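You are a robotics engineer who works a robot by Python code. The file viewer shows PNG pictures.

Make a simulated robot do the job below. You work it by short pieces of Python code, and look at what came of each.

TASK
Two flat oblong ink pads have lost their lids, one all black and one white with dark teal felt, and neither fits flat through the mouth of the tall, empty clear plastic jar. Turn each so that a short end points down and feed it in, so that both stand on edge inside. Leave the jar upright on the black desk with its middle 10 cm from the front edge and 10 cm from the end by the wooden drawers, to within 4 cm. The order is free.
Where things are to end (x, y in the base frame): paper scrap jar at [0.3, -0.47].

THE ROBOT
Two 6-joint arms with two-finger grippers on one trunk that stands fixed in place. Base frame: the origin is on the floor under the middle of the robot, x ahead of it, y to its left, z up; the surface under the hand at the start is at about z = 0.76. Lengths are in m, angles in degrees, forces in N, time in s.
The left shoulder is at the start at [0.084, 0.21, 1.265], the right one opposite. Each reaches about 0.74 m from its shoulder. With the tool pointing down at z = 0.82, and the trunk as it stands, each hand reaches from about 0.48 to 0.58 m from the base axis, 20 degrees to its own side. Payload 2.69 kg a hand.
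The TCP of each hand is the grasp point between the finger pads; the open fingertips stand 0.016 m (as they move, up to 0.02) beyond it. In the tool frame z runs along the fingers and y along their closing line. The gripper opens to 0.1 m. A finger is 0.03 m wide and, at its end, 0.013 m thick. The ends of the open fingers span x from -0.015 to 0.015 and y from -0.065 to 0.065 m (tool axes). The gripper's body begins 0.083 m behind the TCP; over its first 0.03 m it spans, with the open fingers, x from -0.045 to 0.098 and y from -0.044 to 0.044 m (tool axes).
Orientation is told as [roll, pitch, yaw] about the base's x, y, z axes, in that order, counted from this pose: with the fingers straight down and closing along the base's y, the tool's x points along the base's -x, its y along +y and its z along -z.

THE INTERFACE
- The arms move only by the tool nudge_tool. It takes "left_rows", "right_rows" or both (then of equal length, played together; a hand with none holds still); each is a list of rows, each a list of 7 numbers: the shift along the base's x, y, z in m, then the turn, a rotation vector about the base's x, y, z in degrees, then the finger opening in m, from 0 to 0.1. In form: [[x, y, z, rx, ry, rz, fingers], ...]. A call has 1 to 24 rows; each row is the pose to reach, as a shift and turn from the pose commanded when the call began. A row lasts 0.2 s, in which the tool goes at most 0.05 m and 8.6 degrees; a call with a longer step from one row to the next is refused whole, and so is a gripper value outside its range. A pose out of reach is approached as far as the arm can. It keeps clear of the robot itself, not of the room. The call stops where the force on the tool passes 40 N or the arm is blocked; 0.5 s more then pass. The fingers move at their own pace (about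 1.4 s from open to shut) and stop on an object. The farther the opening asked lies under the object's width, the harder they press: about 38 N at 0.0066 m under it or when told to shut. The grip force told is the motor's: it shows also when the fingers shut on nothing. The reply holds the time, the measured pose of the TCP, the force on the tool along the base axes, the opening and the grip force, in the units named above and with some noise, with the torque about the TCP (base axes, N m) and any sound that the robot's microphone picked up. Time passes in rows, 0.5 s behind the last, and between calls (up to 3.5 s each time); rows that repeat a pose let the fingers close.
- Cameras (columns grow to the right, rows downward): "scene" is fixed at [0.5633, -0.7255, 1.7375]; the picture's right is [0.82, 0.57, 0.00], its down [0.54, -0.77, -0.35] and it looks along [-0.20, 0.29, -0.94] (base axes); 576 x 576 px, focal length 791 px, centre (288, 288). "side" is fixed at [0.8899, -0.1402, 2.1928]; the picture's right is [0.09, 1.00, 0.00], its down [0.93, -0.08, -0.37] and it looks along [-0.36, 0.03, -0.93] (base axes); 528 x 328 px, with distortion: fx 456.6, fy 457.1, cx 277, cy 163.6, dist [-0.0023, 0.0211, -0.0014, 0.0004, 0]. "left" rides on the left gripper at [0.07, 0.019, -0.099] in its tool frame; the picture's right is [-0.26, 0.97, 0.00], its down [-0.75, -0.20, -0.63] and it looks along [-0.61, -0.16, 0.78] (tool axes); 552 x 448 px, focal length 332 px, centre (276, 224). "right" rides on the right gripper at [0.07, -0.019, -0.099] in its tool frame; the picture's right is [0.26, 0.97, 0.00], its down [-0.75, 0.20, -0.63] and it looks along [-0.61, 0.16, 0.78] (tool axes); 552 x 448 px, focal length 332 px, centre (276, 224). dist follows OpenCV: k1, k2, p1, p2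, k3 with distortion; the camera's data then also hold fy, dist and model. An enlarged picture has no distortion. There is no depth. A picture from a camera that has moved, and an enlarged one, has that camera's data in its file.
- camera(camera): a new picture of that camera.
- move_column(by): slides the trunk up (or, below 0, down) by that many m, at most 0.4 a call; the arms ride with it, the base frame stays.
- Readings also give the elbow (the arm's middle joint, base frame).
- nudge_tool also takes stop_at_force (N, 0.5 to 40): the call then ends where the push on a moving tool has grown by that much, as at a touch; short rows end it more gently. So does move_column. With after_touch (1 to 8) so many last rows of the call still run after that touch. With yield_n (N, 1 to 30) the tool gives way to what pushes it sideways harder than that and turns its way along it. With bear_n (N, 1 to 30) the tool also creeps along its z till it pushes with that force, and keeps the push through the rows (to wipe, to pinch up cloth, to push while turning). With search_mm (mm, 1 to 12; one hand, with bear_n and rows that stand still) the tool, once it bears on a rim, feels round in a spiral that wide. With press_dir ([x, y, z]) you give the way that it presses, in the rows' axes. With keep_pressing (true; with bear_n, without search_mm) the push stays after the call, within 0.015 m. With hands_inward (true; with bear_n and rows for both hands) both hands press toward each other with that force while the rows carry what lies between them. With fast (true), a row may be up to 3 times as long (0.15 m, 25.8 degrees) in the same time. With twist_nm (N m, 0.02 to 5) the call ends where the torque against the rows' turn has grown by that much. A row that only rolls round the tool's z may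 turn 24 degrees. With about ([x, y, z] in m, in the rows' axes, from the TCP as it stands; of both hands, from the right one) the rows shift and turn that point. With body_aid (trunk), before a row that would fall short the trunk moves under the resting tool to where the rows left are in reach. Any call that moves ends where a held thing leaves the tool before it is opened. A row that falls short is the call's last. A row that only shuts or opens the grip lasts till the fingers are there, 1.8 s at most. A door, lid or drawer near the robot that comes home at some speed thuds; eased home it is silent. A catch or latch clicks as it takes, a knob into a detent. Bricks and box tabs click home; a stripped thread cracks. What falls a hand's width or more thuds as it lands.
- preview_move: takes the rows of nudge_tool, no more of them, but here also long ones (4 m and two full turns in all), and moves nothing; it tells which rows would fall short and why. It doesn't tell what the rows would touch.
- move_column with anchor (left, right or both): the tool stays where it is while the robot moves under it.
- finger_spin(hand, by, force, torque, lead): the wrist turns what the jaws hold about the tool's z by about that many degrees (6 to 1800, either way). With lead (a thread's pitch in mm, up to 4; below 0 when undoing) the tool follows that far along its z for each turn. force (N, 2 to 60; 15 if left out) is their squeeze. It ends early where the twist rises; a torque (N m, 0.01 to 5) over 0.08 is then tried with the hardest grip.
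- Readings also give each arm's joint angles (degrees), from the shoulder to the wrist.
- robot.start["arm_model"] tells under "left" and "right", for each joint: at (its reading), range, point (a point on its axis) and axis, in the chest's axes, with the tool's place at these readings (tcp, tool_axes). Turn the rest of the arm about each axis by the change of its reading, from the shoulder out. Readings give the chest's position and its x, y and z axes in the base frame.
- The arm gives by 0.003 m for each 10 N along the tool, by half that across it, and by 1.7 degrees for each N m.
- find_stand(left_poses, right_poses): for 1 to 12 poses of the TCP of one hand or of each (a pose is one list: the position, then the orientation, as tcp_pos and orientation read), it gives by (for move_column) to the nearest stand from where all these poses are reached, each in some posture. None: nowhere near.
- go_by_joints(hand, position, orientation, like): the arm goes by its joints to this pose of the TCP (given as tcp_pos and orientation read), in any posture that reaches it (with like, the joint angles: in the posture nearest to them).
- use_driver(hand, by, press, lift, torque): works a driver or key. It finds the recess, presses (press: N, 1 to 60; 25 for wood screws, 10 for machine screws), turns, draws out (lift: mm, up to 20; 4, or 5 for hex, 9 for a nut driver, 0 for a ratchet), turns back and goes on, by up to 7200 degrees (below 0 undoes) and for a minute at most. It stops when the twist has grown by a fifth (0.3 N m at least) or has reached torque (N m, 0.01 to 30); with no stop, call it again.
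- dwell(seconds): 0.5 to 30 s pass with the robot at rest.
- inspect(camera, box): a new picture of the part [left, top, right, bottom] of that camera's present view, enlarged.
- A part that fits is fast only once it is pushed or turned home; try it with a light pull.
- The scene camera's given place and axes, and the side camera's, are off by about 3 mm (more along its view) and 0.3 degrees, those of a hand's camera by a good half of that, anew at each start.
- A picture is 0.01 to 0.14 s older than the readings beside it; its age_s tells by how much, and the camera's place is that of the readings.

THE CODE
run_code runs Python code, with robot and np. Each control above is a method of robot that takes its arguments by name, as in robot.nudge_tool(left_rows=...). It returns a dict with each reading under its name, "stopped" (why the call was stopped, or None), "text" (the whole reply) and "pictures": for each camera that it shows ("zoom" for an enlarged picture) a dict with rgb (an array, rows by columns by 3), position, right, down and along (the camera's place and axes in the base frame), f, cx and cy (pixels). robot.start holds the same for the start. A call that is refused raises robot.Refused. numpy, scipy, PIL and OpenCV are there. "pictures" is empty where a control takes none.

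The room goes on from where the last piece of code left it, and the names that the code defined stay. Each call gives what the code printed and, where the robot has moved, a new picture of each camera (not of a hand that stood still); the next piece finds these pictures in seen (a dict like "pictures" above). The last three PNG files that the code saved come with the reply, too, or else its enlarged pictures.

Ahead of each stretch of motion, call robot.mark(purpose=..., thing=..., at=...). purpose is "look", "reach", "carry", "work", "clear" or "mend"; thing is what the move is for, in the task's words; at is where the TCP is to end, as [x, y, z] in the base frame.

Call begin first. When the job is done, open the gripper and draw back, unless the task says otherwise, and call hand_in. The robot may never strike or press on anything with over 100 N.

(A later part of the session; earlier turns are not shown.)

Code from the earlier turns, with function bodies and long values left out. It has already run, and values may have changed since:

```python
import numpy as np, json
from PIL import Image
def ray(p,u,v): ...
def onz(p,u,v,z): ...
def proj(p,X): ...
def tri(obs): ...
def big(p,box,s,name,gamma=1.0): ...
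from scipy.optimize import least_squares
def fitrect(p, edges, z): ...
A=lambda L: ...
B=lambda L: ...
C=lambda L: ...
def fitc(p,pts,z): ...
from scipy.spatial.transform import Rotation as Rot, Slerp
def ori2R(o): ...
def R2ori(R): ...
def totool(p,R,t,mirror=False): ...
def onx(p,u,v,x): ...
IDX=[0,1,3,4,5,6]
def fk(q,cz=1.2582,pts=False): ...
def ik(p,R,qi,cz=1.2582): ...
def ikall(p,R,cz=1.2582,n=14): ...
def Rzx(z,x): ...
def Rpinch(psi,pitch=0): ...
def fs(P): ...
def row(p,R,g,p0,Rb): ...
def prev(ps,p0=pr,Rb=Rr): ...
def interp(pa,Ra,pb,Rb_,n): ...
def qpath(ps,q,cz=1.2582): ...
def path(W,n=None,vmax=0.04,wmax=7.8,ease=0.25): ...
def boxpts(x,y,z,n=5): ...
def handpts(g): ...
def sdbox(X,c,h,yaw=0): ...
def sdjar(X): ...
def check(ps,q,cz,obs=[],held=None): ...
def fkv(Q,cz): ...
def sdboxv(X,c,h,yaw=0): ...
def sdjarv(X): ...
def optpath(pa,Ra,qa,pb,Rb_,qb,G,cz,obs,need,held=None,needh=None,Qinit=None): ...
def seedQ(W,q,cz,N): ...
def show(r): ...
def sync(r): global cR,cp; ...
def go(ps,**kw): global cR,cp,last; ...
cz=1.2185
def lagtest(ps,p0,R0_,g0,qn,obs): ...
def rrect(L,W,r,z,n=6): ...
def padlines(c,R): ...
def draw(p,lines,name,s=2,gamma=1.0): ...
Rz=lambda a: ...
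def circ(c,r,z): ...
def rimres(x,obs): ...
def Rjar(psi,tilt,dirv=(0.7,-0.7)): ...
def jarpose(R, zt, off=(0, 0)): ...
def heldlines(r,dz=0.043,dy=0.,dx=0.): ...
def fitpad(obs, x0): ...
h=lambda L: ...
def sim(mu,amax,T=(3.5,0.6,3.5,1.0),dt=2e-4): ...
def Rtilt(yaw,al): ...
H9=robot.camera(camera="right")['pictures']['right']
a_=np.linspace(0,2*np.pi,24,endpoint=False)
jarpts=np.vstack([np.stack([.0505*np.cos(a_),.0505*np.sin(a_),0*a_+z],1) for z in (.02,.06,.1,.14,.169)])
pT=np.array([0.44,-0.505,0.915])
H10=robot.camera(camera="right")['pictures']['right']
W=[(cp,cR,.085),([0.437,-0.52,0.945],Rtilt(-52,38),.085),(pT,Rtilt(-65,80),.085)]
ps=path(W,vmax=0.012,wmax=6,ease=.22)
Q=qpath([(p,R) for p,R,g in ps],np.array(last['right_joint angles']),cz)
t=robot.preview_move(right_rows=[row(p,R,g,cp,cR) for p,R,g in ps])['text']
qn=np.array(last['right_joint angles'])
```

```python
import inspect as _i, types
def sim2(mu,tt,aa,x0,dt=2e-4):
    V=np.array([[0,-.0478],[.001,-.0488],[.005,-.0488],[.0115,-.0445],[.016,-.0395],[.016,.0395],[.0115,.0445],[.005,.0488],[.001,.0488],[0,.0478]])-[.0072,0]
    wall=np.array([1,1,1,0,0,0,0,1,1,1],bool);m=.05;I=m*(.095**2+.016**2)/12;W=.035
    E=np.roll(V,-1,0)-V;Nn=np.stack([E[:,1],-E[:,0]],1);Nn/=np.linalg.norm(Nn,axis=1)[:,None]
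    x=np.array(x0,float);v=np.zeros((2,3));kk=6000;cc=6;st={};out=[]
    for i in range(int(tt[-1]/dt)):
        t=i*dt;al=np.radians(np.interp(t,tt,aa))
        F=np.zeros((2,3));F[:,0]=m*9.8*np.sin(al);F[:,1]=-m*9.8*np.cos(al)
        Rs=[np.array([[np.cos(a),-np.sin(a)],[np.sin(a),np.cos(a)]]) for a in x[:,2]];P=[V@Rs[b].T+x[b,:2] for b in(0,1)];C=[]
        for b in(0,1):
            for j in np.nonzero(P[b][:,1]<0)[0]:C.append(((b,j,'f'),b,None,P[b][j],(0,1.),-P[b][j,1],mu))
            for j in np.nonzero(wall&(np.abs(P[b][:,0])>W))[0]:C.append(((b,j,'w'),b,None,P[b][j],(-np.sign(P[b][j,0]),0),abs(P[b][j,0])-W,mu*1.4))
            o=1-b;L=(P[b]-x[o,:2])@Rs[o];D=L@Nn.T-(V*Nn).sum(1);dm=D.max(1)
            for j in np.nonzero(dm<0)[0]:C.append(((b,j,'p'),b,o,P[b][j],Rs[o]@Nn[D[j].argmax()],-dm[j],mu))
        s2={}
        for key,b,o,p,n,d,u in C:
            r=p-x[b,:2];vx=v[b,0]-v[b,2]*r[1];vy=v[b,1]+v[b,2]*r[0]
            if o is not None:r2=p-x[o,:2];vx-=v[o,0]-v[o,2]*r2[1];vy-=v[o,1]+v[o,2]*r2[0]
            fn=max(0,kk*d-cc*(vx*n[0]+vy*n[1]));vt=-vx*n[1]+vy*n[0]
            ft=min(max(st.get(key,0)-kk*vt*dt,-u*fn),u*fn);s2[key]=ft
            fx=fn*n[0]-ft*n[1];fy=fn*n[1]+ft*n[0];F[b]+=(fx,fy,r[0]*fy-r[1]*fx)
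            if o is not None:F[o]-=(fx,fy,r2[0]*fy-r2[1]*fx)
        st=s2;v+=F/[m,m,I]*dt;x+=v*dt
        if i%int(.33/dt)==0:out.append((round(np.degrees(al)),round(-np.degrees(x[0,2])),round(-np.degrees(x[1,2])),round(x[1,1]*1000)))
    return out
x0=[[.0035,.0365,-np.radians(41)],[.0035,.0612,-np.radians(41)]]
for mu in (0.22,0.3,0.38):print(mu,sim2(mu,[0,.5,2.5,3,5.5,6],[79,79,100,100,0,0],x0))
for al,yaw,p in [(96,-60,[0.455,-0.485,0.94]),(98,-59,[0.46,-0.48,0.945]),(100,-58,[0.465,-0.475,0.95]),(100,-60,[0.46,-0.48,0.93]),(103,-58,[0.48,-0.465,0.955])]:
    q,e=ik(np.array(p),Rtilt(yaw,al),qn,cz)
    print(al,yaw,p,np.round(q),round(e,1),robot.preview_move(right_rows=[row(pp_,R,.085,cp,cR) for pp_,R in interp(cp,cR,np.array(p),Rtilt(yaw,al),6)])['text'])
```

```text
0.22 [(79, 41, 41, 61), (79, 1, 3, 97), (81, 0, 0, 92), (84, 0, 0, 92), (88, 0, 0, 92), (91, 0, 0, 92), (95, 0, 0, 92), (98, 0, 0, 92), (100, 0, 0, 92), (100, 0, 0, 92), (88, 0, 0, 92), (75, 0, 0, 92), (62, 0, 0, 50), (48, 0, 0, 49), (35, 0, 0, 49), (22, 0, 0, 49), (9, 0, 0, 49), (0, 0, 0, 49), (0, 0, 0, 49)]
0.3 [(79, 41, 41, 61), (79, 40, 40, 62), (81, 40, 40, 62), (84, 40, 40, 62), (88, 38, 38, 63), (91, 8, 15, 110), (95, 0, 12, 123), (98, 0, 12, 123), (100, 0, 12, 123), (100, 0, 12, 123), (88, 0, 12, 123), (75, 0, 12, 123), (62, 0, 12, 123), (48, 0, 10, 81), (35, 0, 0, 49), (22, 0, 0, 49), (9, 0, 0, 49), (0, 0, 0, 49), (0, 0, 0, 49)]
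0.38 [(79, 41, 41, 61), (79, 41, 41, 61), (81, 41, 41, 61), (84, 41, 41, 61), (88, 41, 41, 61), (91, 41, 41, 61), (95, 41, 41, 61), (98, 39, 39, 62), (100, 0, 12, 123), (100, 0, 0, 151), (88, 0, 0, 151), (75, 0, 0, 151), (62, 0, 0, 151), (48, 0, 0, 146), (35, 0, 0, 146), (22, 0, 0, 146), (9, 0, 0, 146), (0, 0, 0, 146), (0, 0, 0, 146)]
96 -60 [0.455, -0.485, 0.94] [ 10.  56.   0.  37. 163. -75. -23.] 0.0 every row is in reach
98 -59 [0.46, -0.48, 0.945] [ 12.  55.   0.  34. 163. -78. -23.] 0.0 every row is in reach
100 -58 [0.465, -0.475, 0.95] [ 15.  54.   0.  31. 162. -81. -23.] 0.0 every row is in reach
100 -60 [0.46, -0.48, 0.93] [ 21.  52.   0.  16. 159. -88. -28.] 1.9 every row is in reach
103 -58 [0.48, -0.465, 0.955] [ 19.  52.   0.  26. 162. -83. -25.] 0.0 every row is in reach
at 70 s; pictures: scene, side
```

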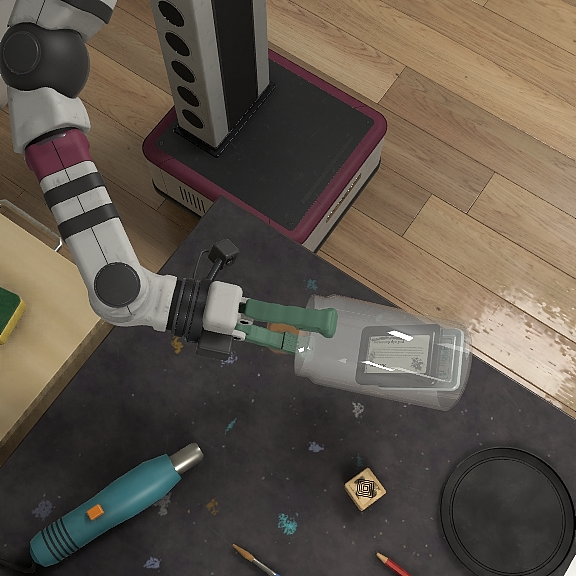

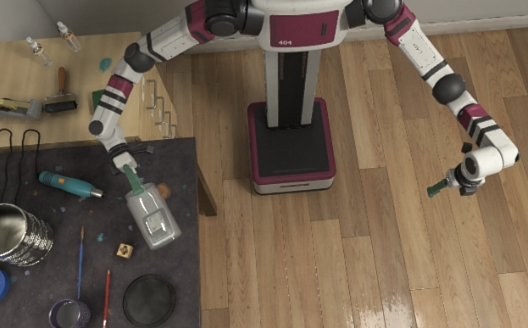

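```python
def sim3(mu,mup,tt,aa,x0,dt=2e-4):
    V=np.array([[0,-.0478],[.001,-.0488],[.005,-.0488],[.0115,-.0445],[.016,-.0395],[.016,.0395],[.0115,.0445],[.005,.0488],[.001,.0488],[0,.0478]])-[.0072,0]
    WP=np.array([[a,b] for a in(0,.005) for b in np.linspace(-.046,.046,5)])-[.0072,0]
    m=.05;I=m*(.095**2+.016**2)/12
    E=np.roll(V,-1,0)-V;Nn=np.stack([E[:,1],-E[:,0]],1);Nn/=np.linalg.norm(Nn,axis=1)[:,None]
    x=np.array(x0,float);v=np.zeros((2,3));kk=6000;cc=6;st={};out=[];mx=0
    for i in range(int(tt[-1]/dt)):
        t=i*dt;al=np.radians(np.interp(t,tt,aa))
        F=np.zeros((2,3));F[:,0]=m*9.8*np.sin(al);F[:,1]=-m*9.8*np.cos(al)
        Rs=[np.array([[np.cos(a),-np.sin(a)],[np.sin(a),np.cos(a)]]) for a in x[:,2]];P=[V@Rs[b].T+x[b,:2] for b in(0,1)];C=[]
        for b in(0,1):
            for j in np.nonzero(P[b][:,1]<0)[0]:C.append(((b,j,'f'),b,None,P[b][j],(0,1.),-P[b][j,1],mu))
            Qw=WP@Rs[b].T+x[b,:2];Wz=np.interp(Qw[:,1],[.148,.158],[.0335,.0257]);dd=np.abs(Qw[:,0])-Wz
            for j in np.nonzero((dd>0)&(Qw[:,1]<.182))[0]:
                sg=-np.sign(Qw[j,0]);sh=.148<Qw[j,1]<.158
                C.append(((b,j,'w'),b,None,Qw[j],(sg*.79,-.615) if sh else (sg,0),dd[j]*(.79 if sh else 1),mu*1.35))
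            o=1-b;L=(P[b]-x[o,:2])@Rs[o];D=L@Nn.T-(V*Nn).sum(1);dm=D.max(1)
            for j in np.nonzero(dm<0)[0]:C.append(((b,j,'p'),b,o,P[b][j],Rs[o]@Nn[D[j].argmax()],-dm[j],mup))
        s2={}
        for key,b,o,p,n,d,u in C:
            r=p-x[b,:2];vx=v[b,0]-v[b,2]*r[1];vy=v[b,1]+v[b,2]*r[0]
            if o is not None:r2=p-x[o,:2];vx-=v[o,0]-v[o,2]*r2[1];vy-=v[o,1]+v[o,2]*r2[0]
            fn=max(0,kk*d-cc*(vx*n[0]+vy*n[1]));vt=-vx*n[1]+vy*n[0]
            ft=min(max(st.get(key,0)-kk*vt*dt,-u*fn),u*fn);s2[key]=ft
            fx=fn*n[0]-ft*n[1];fy=fn*n[1]+ft*n[0];F[b]+=(fx,fy,r[0]*fy-r[1]*fx)
            if o is not None:F[o]-=(fx,fy,r2[0]*fy-r2[1]*fx)
        st=s2;v+=F/[m,m,I]*dt;x+=v*dt;mx=max(mx,x[1,1])
        if i%int(.4/dt)==0:out.append((round(np.degrees(al)),round(-np.degrees(x[0,2])),round(-np.degrees(x[1,2])),round(x[1,1]*1000)))
    return round(mx*1000),out
for mu,mup,am in [(0.25,.25,92),(0.3,.3,92),(0.3,.15,92),(0.36,.36,100)]:print(mu,mup,sim3(mu,mup,[0,.4,2,2.6,5.2,5.7],[79,79,am,am,0,0],x0))
```

```text
0.25 0.25 (104, [(79, 41, 41, 61), (79, 28, 28, 76), (82, 26, 26, 78), (86, 0, 18, 102), (89, 0, 18, 102), (92, 0, 18, 104), (92, 0, 18, 104), (85, 0, 18, 104), (71, 0, 18, 104), (57, 0, 18, 103), (42, 0, 0, 49), (28, 0, 0, 49), (14, 0, 0, 49), (0, 0, 0, 49), (0, 0, 0, 49)])
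0.3 0.3 (106, [(79, 41, 41, 61), (79, 40, 40, 62), (82, 40, 40, 62), (86, 40, 40, 62), (89, 29, 29, 74), (92, 0, 14, 106), (92, 0, 14, 106), (85, 0, 14, 106), (71, 0, 14, 106), (57, 0, 18, 103), (42, 0, 0, 49), (28, 0, 0, 49), (14, 0, 0, 49), (0, 0, 0, 49), (0, 0, 0, 49)])
0.3 0.15 (107, [(79, 41, 41, 61), (79, 40, 39, 62), (82, 40, 39, 62), (86, 39, 39, 62), (89, 12, 13, 106), (92, 0, 13, 107), (92, 0, 13, 107), (85, 0, 13, 107), (71, 0, 14, 106), (57, 0, 17, 96), (42, 0, 0, 49), (28, 0, 0, 49), (14, 0, 0, 49), (0, 0, 0, 49), (0, 0, 0, 49)])
0.36 0.36 (107, [(79, 41, 41, 61), (79, 40, 40, 61), (84, 40, 40, 61), (90, 40, 40, 61), (95, 40, 40, 61), (100, 0, 12, 107), (100, 0, 12, 107), (92, 0, 12, 107), (77, 0, 12, 107), (62, 0, 13, 107), (46, 0, 7, 93), (31, 0, 0, 49), (15, 0, 0, 49), (0, 0, 0, 49), (0, 0, 0, 49)])
at 70 s; pictures: none, as the robot has not moved
```

```python
pT2=np.array([0.455,-0.487,0.935])
robot.mark(purpose="mend",thing="white ink pad leaning in the clear plastic jar",at=pT2.tolist())
ps=path([(cp,cR,.085),(pT2,Rtilt(-61,94.5),.085)],n=9,ease=.3)
t=robot.preview_move(right_rows=[row(p,R,g,cp,cR) for p,R,g in ps])['text'];print(t)
if t.startswith('every'):
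    r=go(ps)
    za=robot.inspect(camera="right",box=[120,0,430,310])['pictures']['zoom']
    zb=robot.inspect(camera="scene",box=[285,245,505,445])['pictures']['zoom']
```

```text
every row is in reach
stopped None clock 72.6
{'right_tcp_pos': [0.4542, -0.4867, 0.9346], 'right_orientation': [93.8, 0.0, -61.0], 'right_wrist_force': [0.5, -0.4, -1.6], 'right_wrist_torque': [-0.1, 0.16, 0.0], 'right_gripper_width': 0.0954, 'right_gripper_force': 35.5, 'right_joint angles': [7.1, 56.3, 0.0, 42.0, 162.6, -70.5, -22.0], 'right_elbow': [0.128, -0.4496, 1.0667], 'chest position': [0.0004, 0.0007, 1.218]}
["right joints allow a turn about the tool's z of: [190.0, -150.0]"]
cmd [ 0.455 -0.487  0.935] [ 94.5  -0.  -61. ]
at 73 s; pictures: scene, right, side, 238_zoom.png, 239_zoom.png
```

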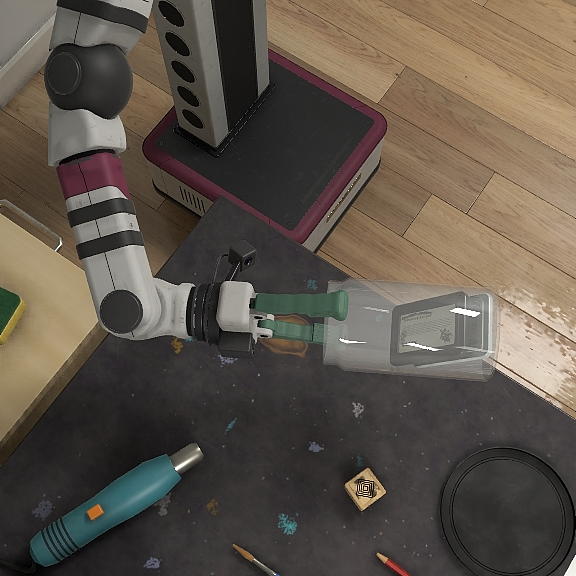

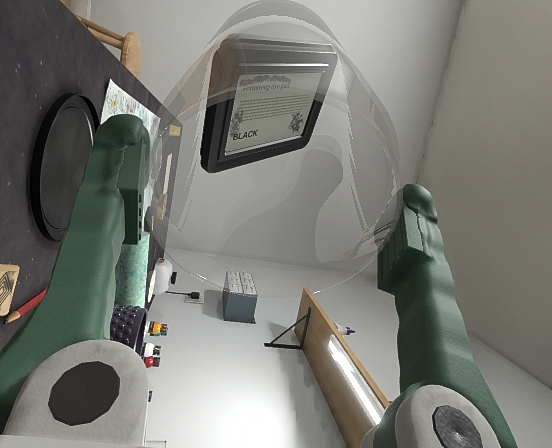

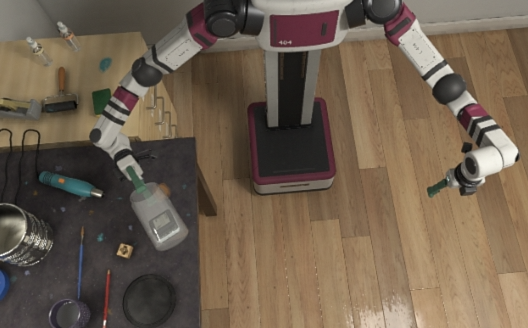

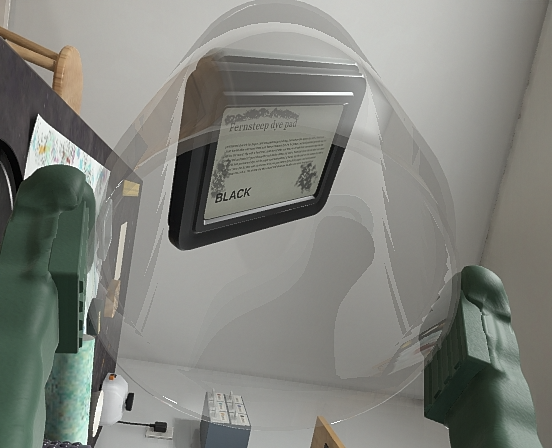

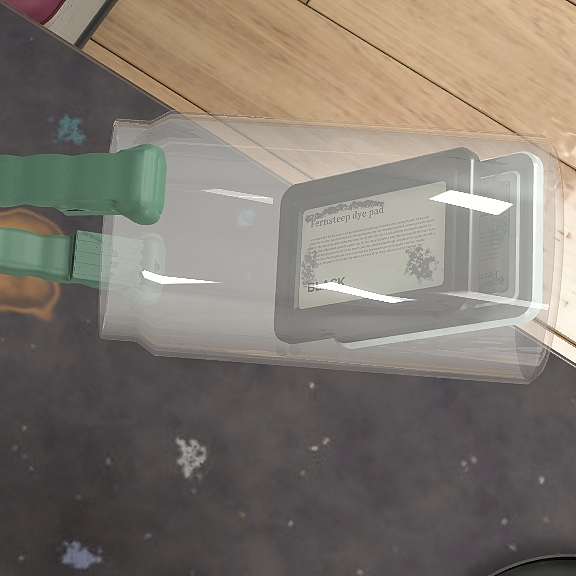

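```python
qn=np.array(last['right_joint angles'])
for al in (105,110,115):
  best=[]
  for yaw in (-48,-54,-60):
    for x in (0.46,0.49,0.52):
      for y in (-0.47,-0.44,-0.41):
        for z in (0.94,0.98,1.02):
          p=np.array([x,y,z]);q,e=ik(p,Rtilt(yaw,al),qn,cz)
          if e<.3 and q[3]>18:best.append((round(np.linalg.norm(p-cp),3),yaw,p,np.round(q)))
  for b in sorted(best,key=lambda b:b[0])[:5]:print(al,b)
```

```text
105 (np.float64(0.048), -54, array([ 0.46, -0.44,  0.94]), array([ 16.,  50.,   0.,  27., 163., -87., -27.]))
105 (np.float64(0.065), -48, array([ 0.46, -0.44,  0.98]), array([ 14.,  54.,   0.,  38., 164., -86., -19.]))
105 (np.float64(0.077), -48, array([ 0.46, -0.41,  0.94]), array([ 15.,  48.,   0.,  34., 160., -87., -25.]))
105 (np.float64(0.085), -54, array([ 0.49, -0.41,  0.94]), array([ 16.,  47.,   0.,  36., 161., -78., -26.]))
105 (np.float64(0.096), -48, array([ 0.49, -0.41,  0.98]), array([ 15.,  51.,   0.,  44., 161., -78., -19.]))
110 (np.float64(0.065), -48, array([ 0.46, -0.44,  0.98]), array([ 21.,  52.,   0.,  22., 163., -96., -22.]))
110 (np.float64(0.096), -48, array([ 0.49, -0.41,  0.98]), array([ 20.,  49.,   0.,  33., 163., -86., -22.]))
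110 (np.float64(0.11), -54, array([ 0.52, -0.41,  0.98]), array([ 22.,  47.,   0.,  34., 163., -79., -25.]))
110 (np.float64(0.132), -48, array([ 0.52, -0.41,  1.02]), array([ 22.,  51.,   0.,  41., 163., -79., -17.]))
115 (np.float64(0.132), -48, array([ 0.52, -0.41,  1.02]), array([ 27.,  49.,   0.,  28., 164., -88., -20.]))
at 73 s; pictures: none, as the robot has not moved
```

```python
pT3=np.array([0.468,-0.44,0.955]);R3=Rtilt(-53,106)
print(np.round(ik(pT3,R3,qn,cz)[0]))
robot.mark(purpose="mend",thing="ink pads leaning in the clear plastic jar",at=pT3.tolist())
ps=path([(cp,cR,.085),(pT3,R3,.085)],n=7,ease=.3)
t=robot.preview_move(right_rows=[row(p,R,g,cp,cR) for p,R,g in ps])['text'];print(t)
if t.startswith('every'):
    r=go(ps)
    za=robot.inspect(camera="right",box=[120,0,430,310])['pictures']['zoom']
    zb=robot.inspect(camera="scene",box=[320,195,540,395])['pictures']['zoom']
```

```text
[ 17.  50.   0.  29. 163. -87. -25.]
every row is in reach
stopped None clock 74.5
{'right_tcp_pos': [0.4685, -0.4402, 0.9545], 'right_orientation': [105.7, -0.1, -53.1], 'right_wrist_force': [0.1, -0.5, -2.8], 'right_wrist_torque': [-0.05, 0.06, 0.0], 'right_gripper_width': 0.0954, 'right_gripper_force': 35.5, 'right_joint angles': [16.7, 50.5, 0.0, 30.2, 163.1, -86.0, -24.9], 'right_elbow': [0.1714, -0.4283, 1.0543], 'chest position': [0.0006, 0.0008, 1.218]}
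["right joints allow a turn about the tool's z of: [190.0, -140.0]"]
cmd [ 0.468 -0.44   0.955] [106.   0. -53.]
at 75 s; pictures: scene, right, side, 243_zoom.png, 244_zoom.png
```

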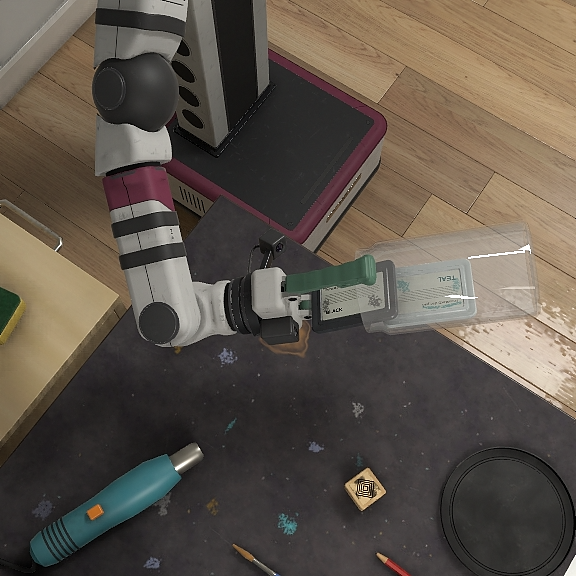

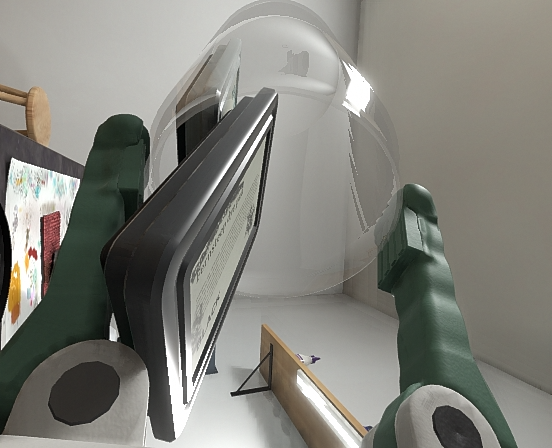

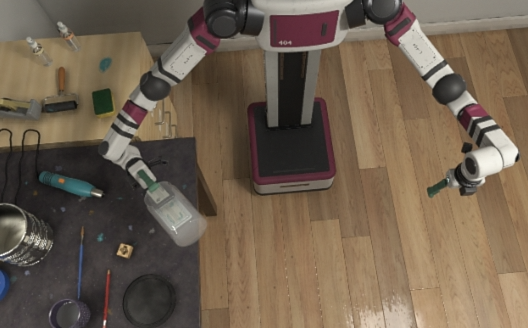

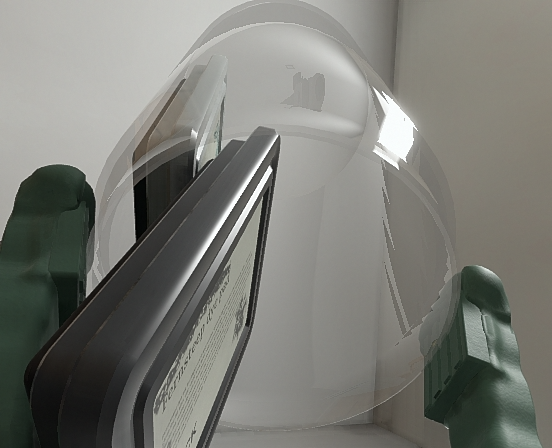

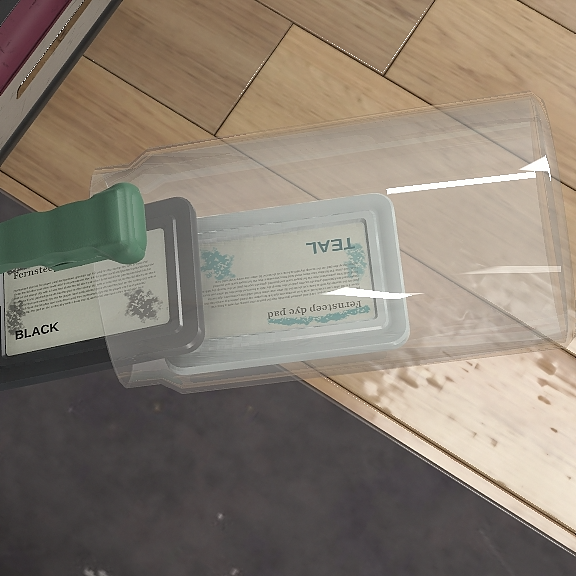

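```python
qn=np.array(last['right_joint angles'])
W=[(cp,cR,.085),([0.45,-0.468,0.94],Rtilt(-54,78),.085),([0.41,-0.48,0.946],Rtilt(-52,34),.085)]
ps=path(W,vmax=0.012,wmax=4.6,ease=.2)
Q=qpath([(p,R) for p,R,g in ps],qn,cz)
for (p,R,g),qq in zip(ps,Q):print(p,np.round(R2ori(R),1),np.round(qq),round((jarpts@R.T+p)[:,2].min(),3))
print(robot.preview_move(right_rows=[row(p,R,g,cp,cR) for p,R,g in ps])['text'])
q=np.zeros(7);q[IDX]=Q[-1,:6]
print(np.round(qpath(interp(ps[-1][0],ps[-1][1],np.array([.3,-.47,.945]),Rtilt(-50,0),6)+[(np.array([.3,-.47,.93]),Rtilt(-50,0))],q,cz)))
zb=robot.inspect(camera="scene",box=[280,230,420,360])['pictures']['zoom']
zc=robot.inspect(camera="side",box=[110,160,240,250])['pictures']['zoom']
```

```text
[ 0.4677 -0.4407  0.9546] [105.4   0.  -53. ] [ 17.  51.  30. 163. -86. -25.   0.] 0.911
[ 0.4668 -0.4429  0.9532] [103.7   0.  -53.1] [ 15.  51.  33. 162. -84. -24.   0.] 0.909
[ 0.4652 -0.4464  0.951 ] [100.9   0.  -53.2] [ 13.  53.  37. 161. -80. -22.   0.] 0.905
[ 0.4628 -0.4513  0.948 ] [ 97.    0.1 -53.3] [ 10.  55.  43. 160. -76. -20.   0.] 0.9
[ 0.46   -0.4564  0.945 ] [ 92.5   0.1 -53.5] [  8.  57.  48. 158. -71. -17.   0.] 0.895
[ 0.4571 -0.4609  0.9425] [ 88.    0.1 -53.6] [  5.  59.  53. 155. -67. -14.   0.] 0.886
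[ 0.454  -0.4647  0.9408] [ 83.5   0.  -53.8] [  3.  61.  58. 152. -63. -10.   0.] 0.871
[ 0.4507 -0.4675  0.94  ] [ 79.   0. -54.] [  1.  63.  63. 149. -59.  -6.   0.] 0.858
[ 0.4473 -0.4695  0.94  ] [ 74.5  -0.1 -53.8] [ -1.  66.  68. 145. -55.  -1.   0.] 0.846
[ 0.4438 -0.4714  0.94  ] [ 70.   -0.1 -53.6] [ -3.  68.  73. 141. -52.   4.   0.] 0.835
[ 0.4401 -0.4732  0.9401] [ 65.5  -0.2 -53.4] [ -4.  70.  77. 136. -50.  10.   0.] 0.824
[ 0.4363 -0.4749  0.9403] [ 61.   -0.2 -53.2] [ -5.  72.  81. 131. -49.  16.   0.] 0.814
[ 0.4323 -0.4763  0.9407] [ 56.5  -0.2 -53. ] [ -6.  74.  84. 125. -48.  22.   0.] 0.805
[ 0.4281 -0.4776  0.9412] [ 52.   -0.2 -52.8] [ -7.  75.  88. 119. -48.  29.   0.] 0.797
[ 0.4238 -0.4786  0.942 ] [ 47.5  -0.2 -52.6] [ -7.  76.  91. 114. -49.  35.   0.] 0.791
[ 0.4193 -0.4794  0.943 ] [ 43.   -0.1 -52.4] [ -7.  77.  93. 108. -51.  41.   0.] 0.785
[ 0.4153 -0.4798  0.9442] [ 39.1  -0.1 -52.2] [ -7.  78.  95. 104. -54.  46.   0.] 0.781
[ 0.4124 -0.48    0.9451] [ 36.2  -0.  -52.1] [ -7.  78.  97. 101. -56.  49.   0.] 0.779
[ 0.4106 -0.48    0.9458] [ 34.6  -0.  -52. ] [ -6.  79.  98.  99. -57.  51.   0.] 0.778
[ 0.41  -0.48   0.946] [ 34.   0. -52.] [ -6.  79.  98.  99. -58.  51.   0.] 0.778
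every row is in reach
[[-10.  82. 103.  95. -58.  56.   0.]
 [-13.  85. 107.  93. -60.  61.   0.]
 [-15.  88. 111.  90. -61.  66.   0.]
 [-17.  90. 115.  87. -64.  70.   0.]
 [-19.  92. 119.  85. -67.  74.   0.]
 [-20.  92. 122.  82. -73.  78.   0.]
 [-17.  84. 122.  77. -79.  77.   0.]]
at 75 s; pictures: scene, side, 247_zoom.png, 248_zoom.png
```

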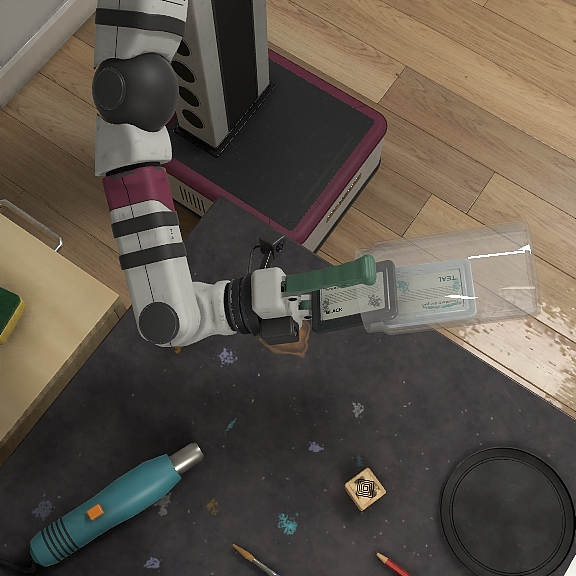

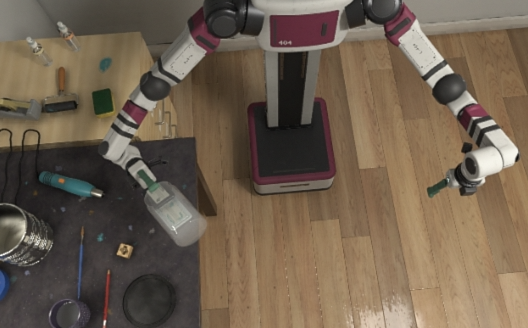

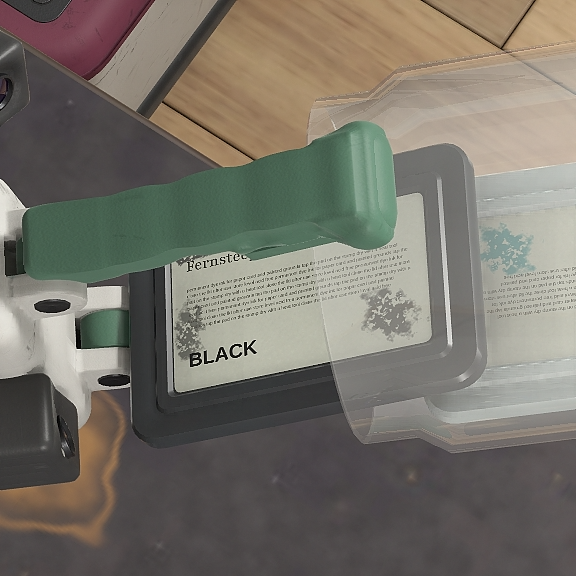

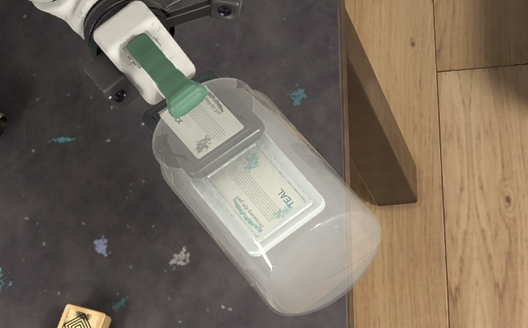

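```python
robot.mark(purpose="carry",thing="clear plastic jar",at=[0.3,-0.468,0.93])
r=go(ps)
za=robot.inspect(camera="right",box=[120,0,430,310])['pictures']['zoom']
zb=robot.inspect(camera="scene",box=[250,250,430,420])['pictures']['zoom']
zc=robot.inspect(camera="side",box=[95,155,215,235])['pictures']['zoom']
```

```text
stopped None clock 79.1
{'right_tcp_pos': [0.4098, -0.4799, 0.9463], 'right_orientation': [33.7, 0.0, -51.7], 'right_wrist_force': [-0.4, -0.4, -2.7], 'right_wrist_torque': [-0.03, 0.03, 0.01], 'right_gripper_width': 0.0954, 'right_gripper_force': 35.7, 'right_joint angles': [-6.5, 78.9, 0.0, 98.1, 98.7, -57.7, 51.0], 'right_elbow': [0.0802, -0.4926, 1.161], 'chest position': [0.0006, 0.0008, 1.218]}
["right joints allow a turn about the tool's z of: [120.0, -220.0]"]
cmd [ 0.41  -0.48   0.946] [ 34.   0. -52.]
at 79 s; pictures: scene, right, side, 251_zoom.png, 252_zoom.png, 253_zoom.png
```

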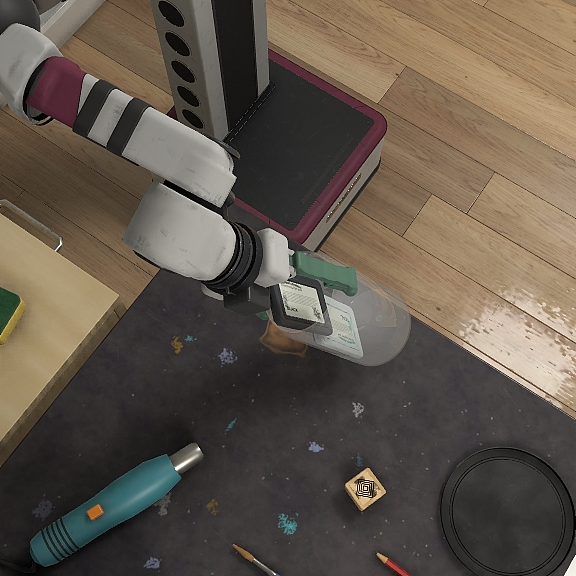

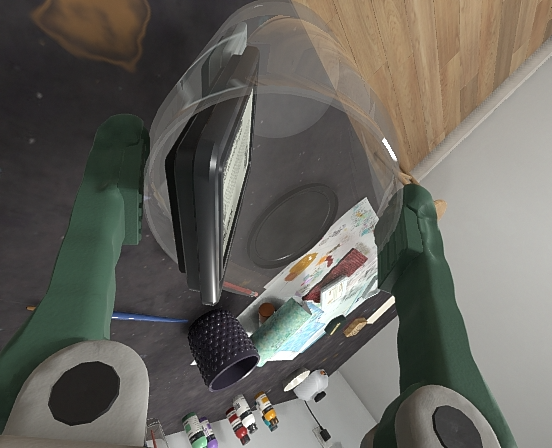

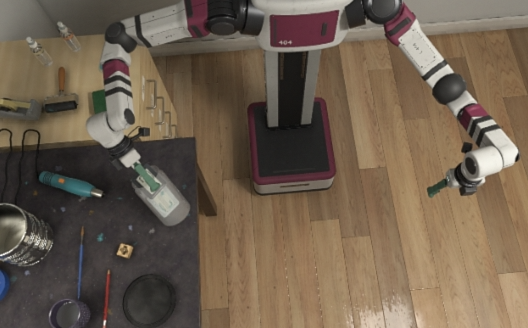

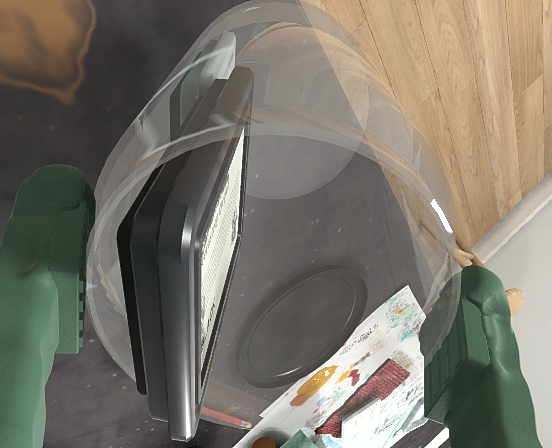

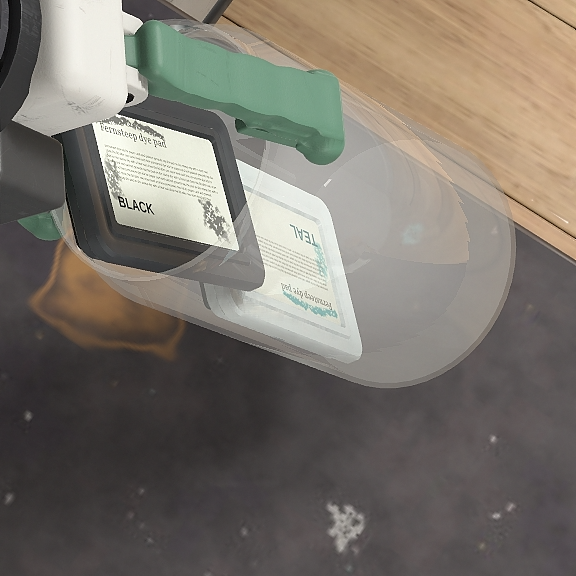

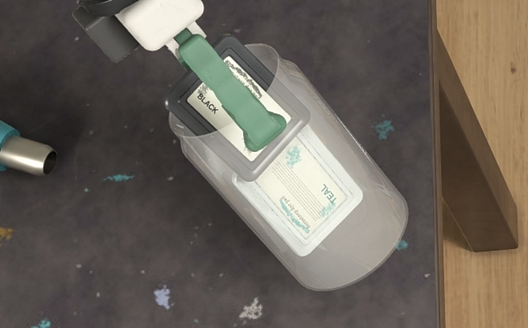

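```python
Rm=ori2R(last['right_orientation']);pm=np.array(last['right_tcp_pos'])
def padtool(yb,zc_,tilt=0,dx=0):
    Rl_=Rot.from_euler('x',tilt,degrees=True).as_matrix()
    Rpad=Rm@Rl_@np.stack([[0,0,1],[-1,0,0],[0,-1,0]],1)
    return [rrect(*a)@Rpad.T+pm+Rm@np.array([dx,yb,zc_]) for a in [(.0975,.069,.007,0),(.0975,.069,.007,.005),(.0795,.0503,.002,.0165),(.089,.061,.006,.012)]]
L=padtool(-0.0205,0.031)+padtool(-0.0295,0.1165)[:1]
za=robot.inspect(camera="right",box=[130,0,330,320])['pictures']['zoom'];draw(za,L,'a.png',gamma=.6)
zb=robot.inspect(camera="scene",box=[260,265,380,385])['pictures']['zoom'];draw(zb,L,'b.png',gamma=.7)
zc=robot.inspect(camera="right",box=[170,5,290,125])['pictures']['zoom'];draw(zc,[],'c.png',gamma=.6)
```

```text
at 79 s; pictures: a.png, b.png, c.png
```

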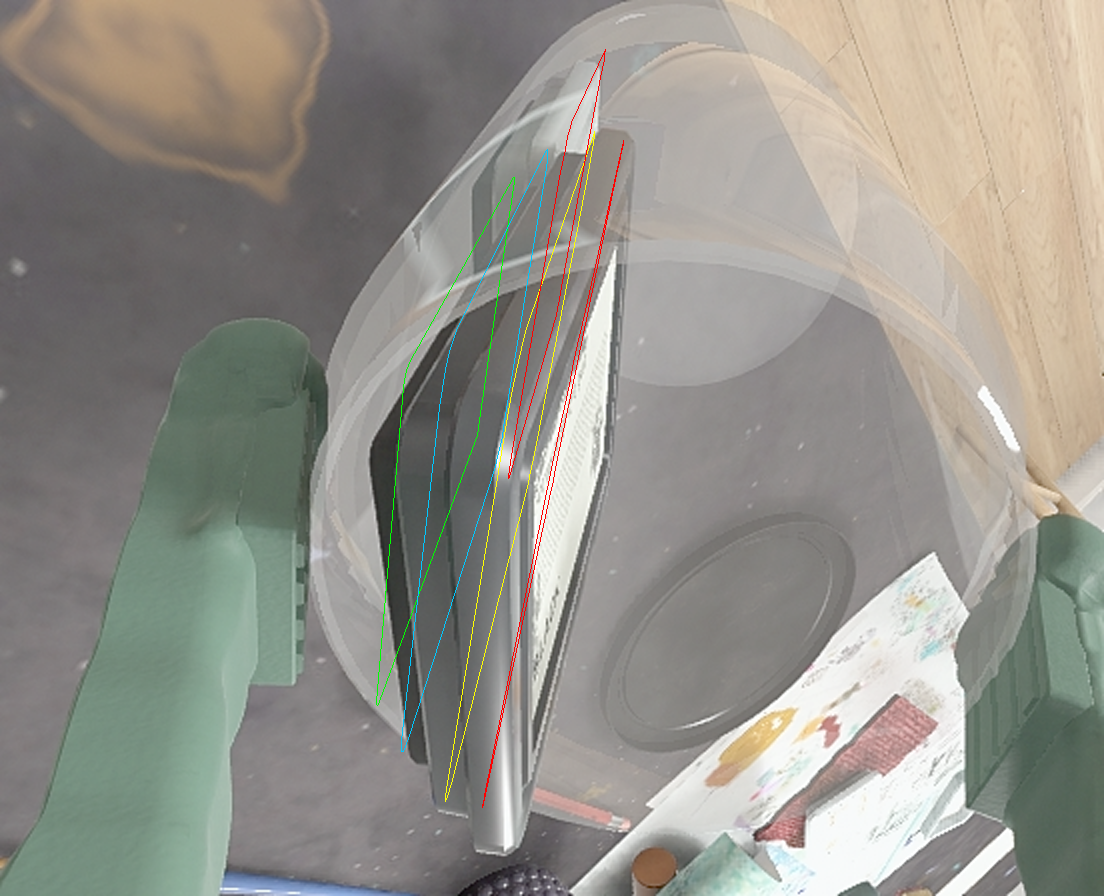

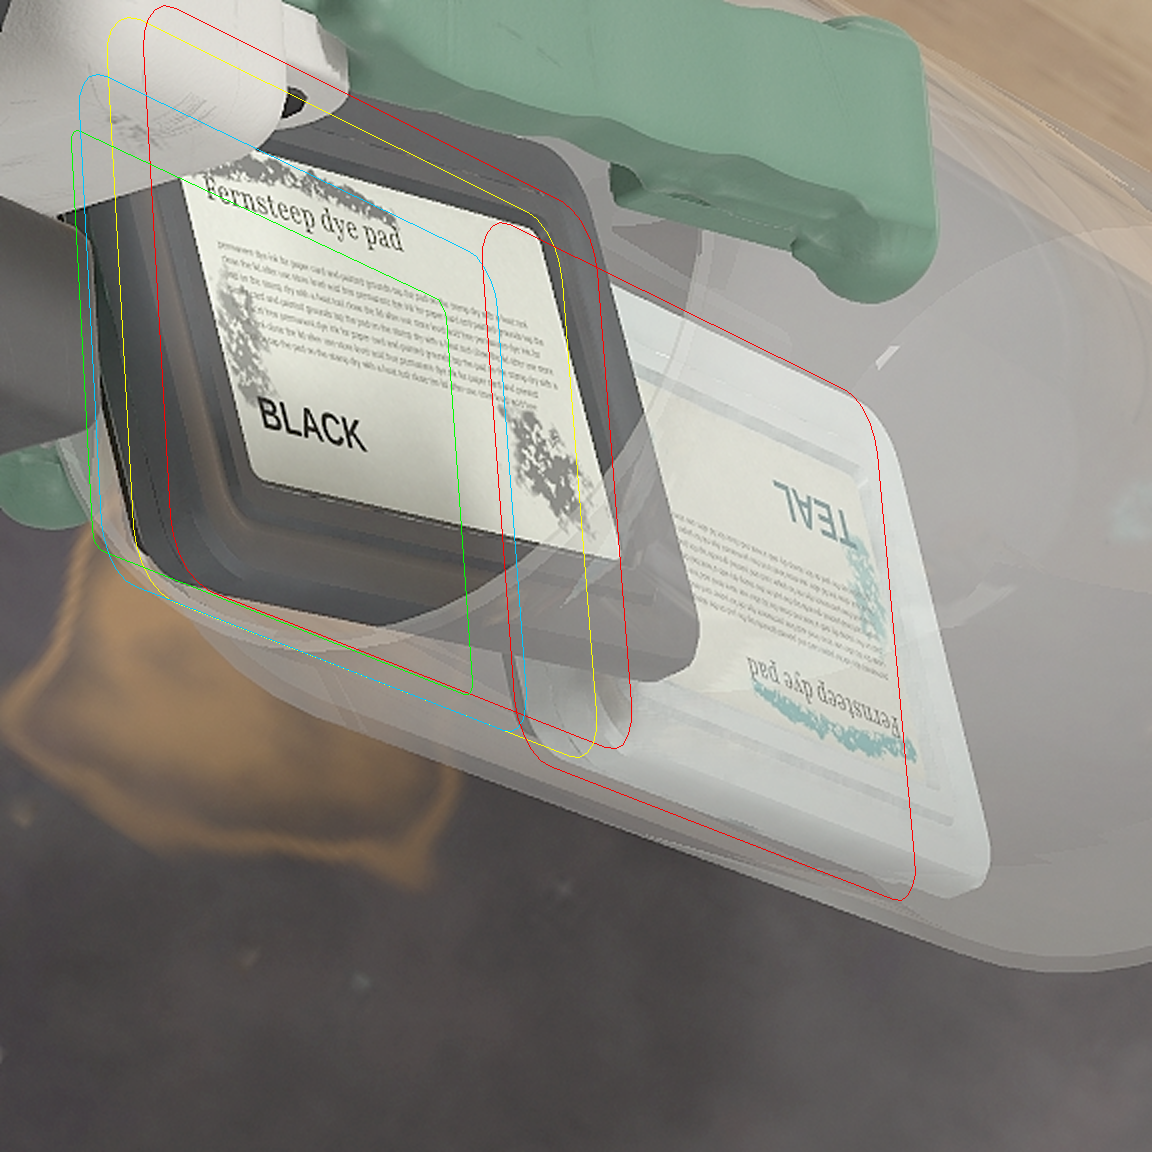

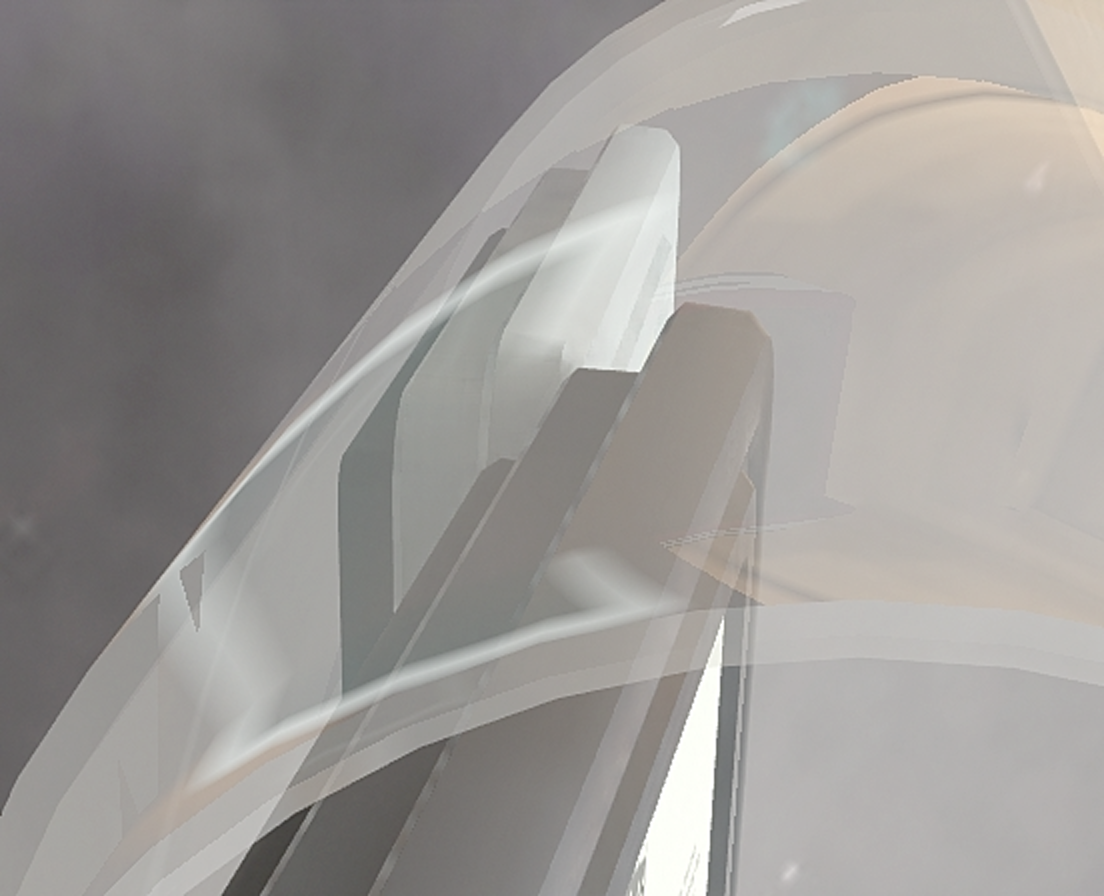

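```python
def fit6(obs,x0):
    E={'in':((.0488,-.0345),(.0488,.0345)),'out':((-.0488,-.0345),(-.0488,.0345)),'cam':((-.0488,-.0345),(.0488,-.0345)),'far':((-.0488,.0345),(.0488,.0345))}
    B0=np.stack([[0,0,1],[-1,0,0],[0,-1,0]],1)
    def pose(x):return Rm@Rot.from_rotvec(x[3:]).as_matrix()@B0,pm+Rm@x[:3]
    def res(x):
        R,c=pose(x);out=[]
        for p,e,pts in obs:
            U=proj(p,np.array([c+R@[a,b,.0007] for a,b in E[e]]));d=U[1]-U[0];n=np.array([-d[1],d[0]])/np.linalg.norm(d)
            out+=[(np.array(q_)-U[0])@n*((c-p['position'])@p['along'])/p['f']*1000 for q_ in pts]
        return np.r_[out,x[3:]*2]
    r=least_squares(res,x0);print(r.x[:3],np.degrees(r.x[3:]).round(1),np.round(r.fun,1));return pose(r.x)
za2=dict(za);za2['position']=za['position']+Rm@np.array([0,0.0013,0.001])
zb2=dict(zb);zb2['position']=zb['position']-np.array([0,0.0015,0])
Rk,ck=fit6([(zb2,'in',h([(590,220),(695,610)])),(zb2,'cam',h([(350,92),(520,135)])),(zb2,'out',h([(130,260),(190,500)])),
      (za2,'out',h([(507,500),(510,820)])),(za2,'far',h([(530,800),(608,470)])),(za2,'in',h([(633,160),(613,440)]))],[0,-.02,.031,0,0,0.])
Rw_,cw_=fit6([(zb2,'in',h([(900,470),(988,845)])),(zb2,'cam',h([(640,298),(850,392)])),(za2,'in',h([(599,75),(598,120)]))],[0,-.03,.117,0,0,0.2])
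def pl(c,R):return [rrect(*a)@R.T+c for a in [(.0975,.069,.007,0),(.0975,.069,.007,.0055),(.0795,.0503,.002,.0168),(.0895,.061,.006,.0125)]]
draw(za2,pl(ck,Rk)+pl(cw_,Rw_),'a.png',gamma=.6);draw(zb2,pl(ck,Rk)+pl(cw_,Rw_),'b.png',gamma=.7)
for nm,v in [('base',[.0488,0,.0055]),('step',[.0448,0,.0125]),('felt',[.0398,0,.0168])]:print(nm,'in white frame',Rw_.T@(ck+Rk@v-cw_))
print('black top in tool',Rm.T@(ck+Rk@[-.0488,0,.008]-pm),'white foot',Rm.T@(cw_+Rw_@[.0488,0,.003]-pm))
```

```text
[-0.0018 -0.0144  0.0225] [-3.6  6.6 -7.4] [-0.3 -0.5  0.1  0.   0.6  0.4 -0.3 -0.4 -0.1 -0.3  0.6 -0.2 -0.1  0.2 -0.3]
[-0.0008 -0.0256  0.117 ] [-2.6 -0.6 -8.6] [-0.   0.   0.  -0.   0.1 -0.1 -0.1 -0.  -0.3]
base in white frame [-0.0453 -0.0022 -0.0109]
step in white frame [-0.0491 -0.0019 -0.0038]
felt in white frame [-0.054  -0.0014  0.0006]
black top in tool [-0.0085 -0.025  -0.0253] white foot [-0.0017 -0.0263  0.1659]
at 79 s; pictures: a.png, b.png
```

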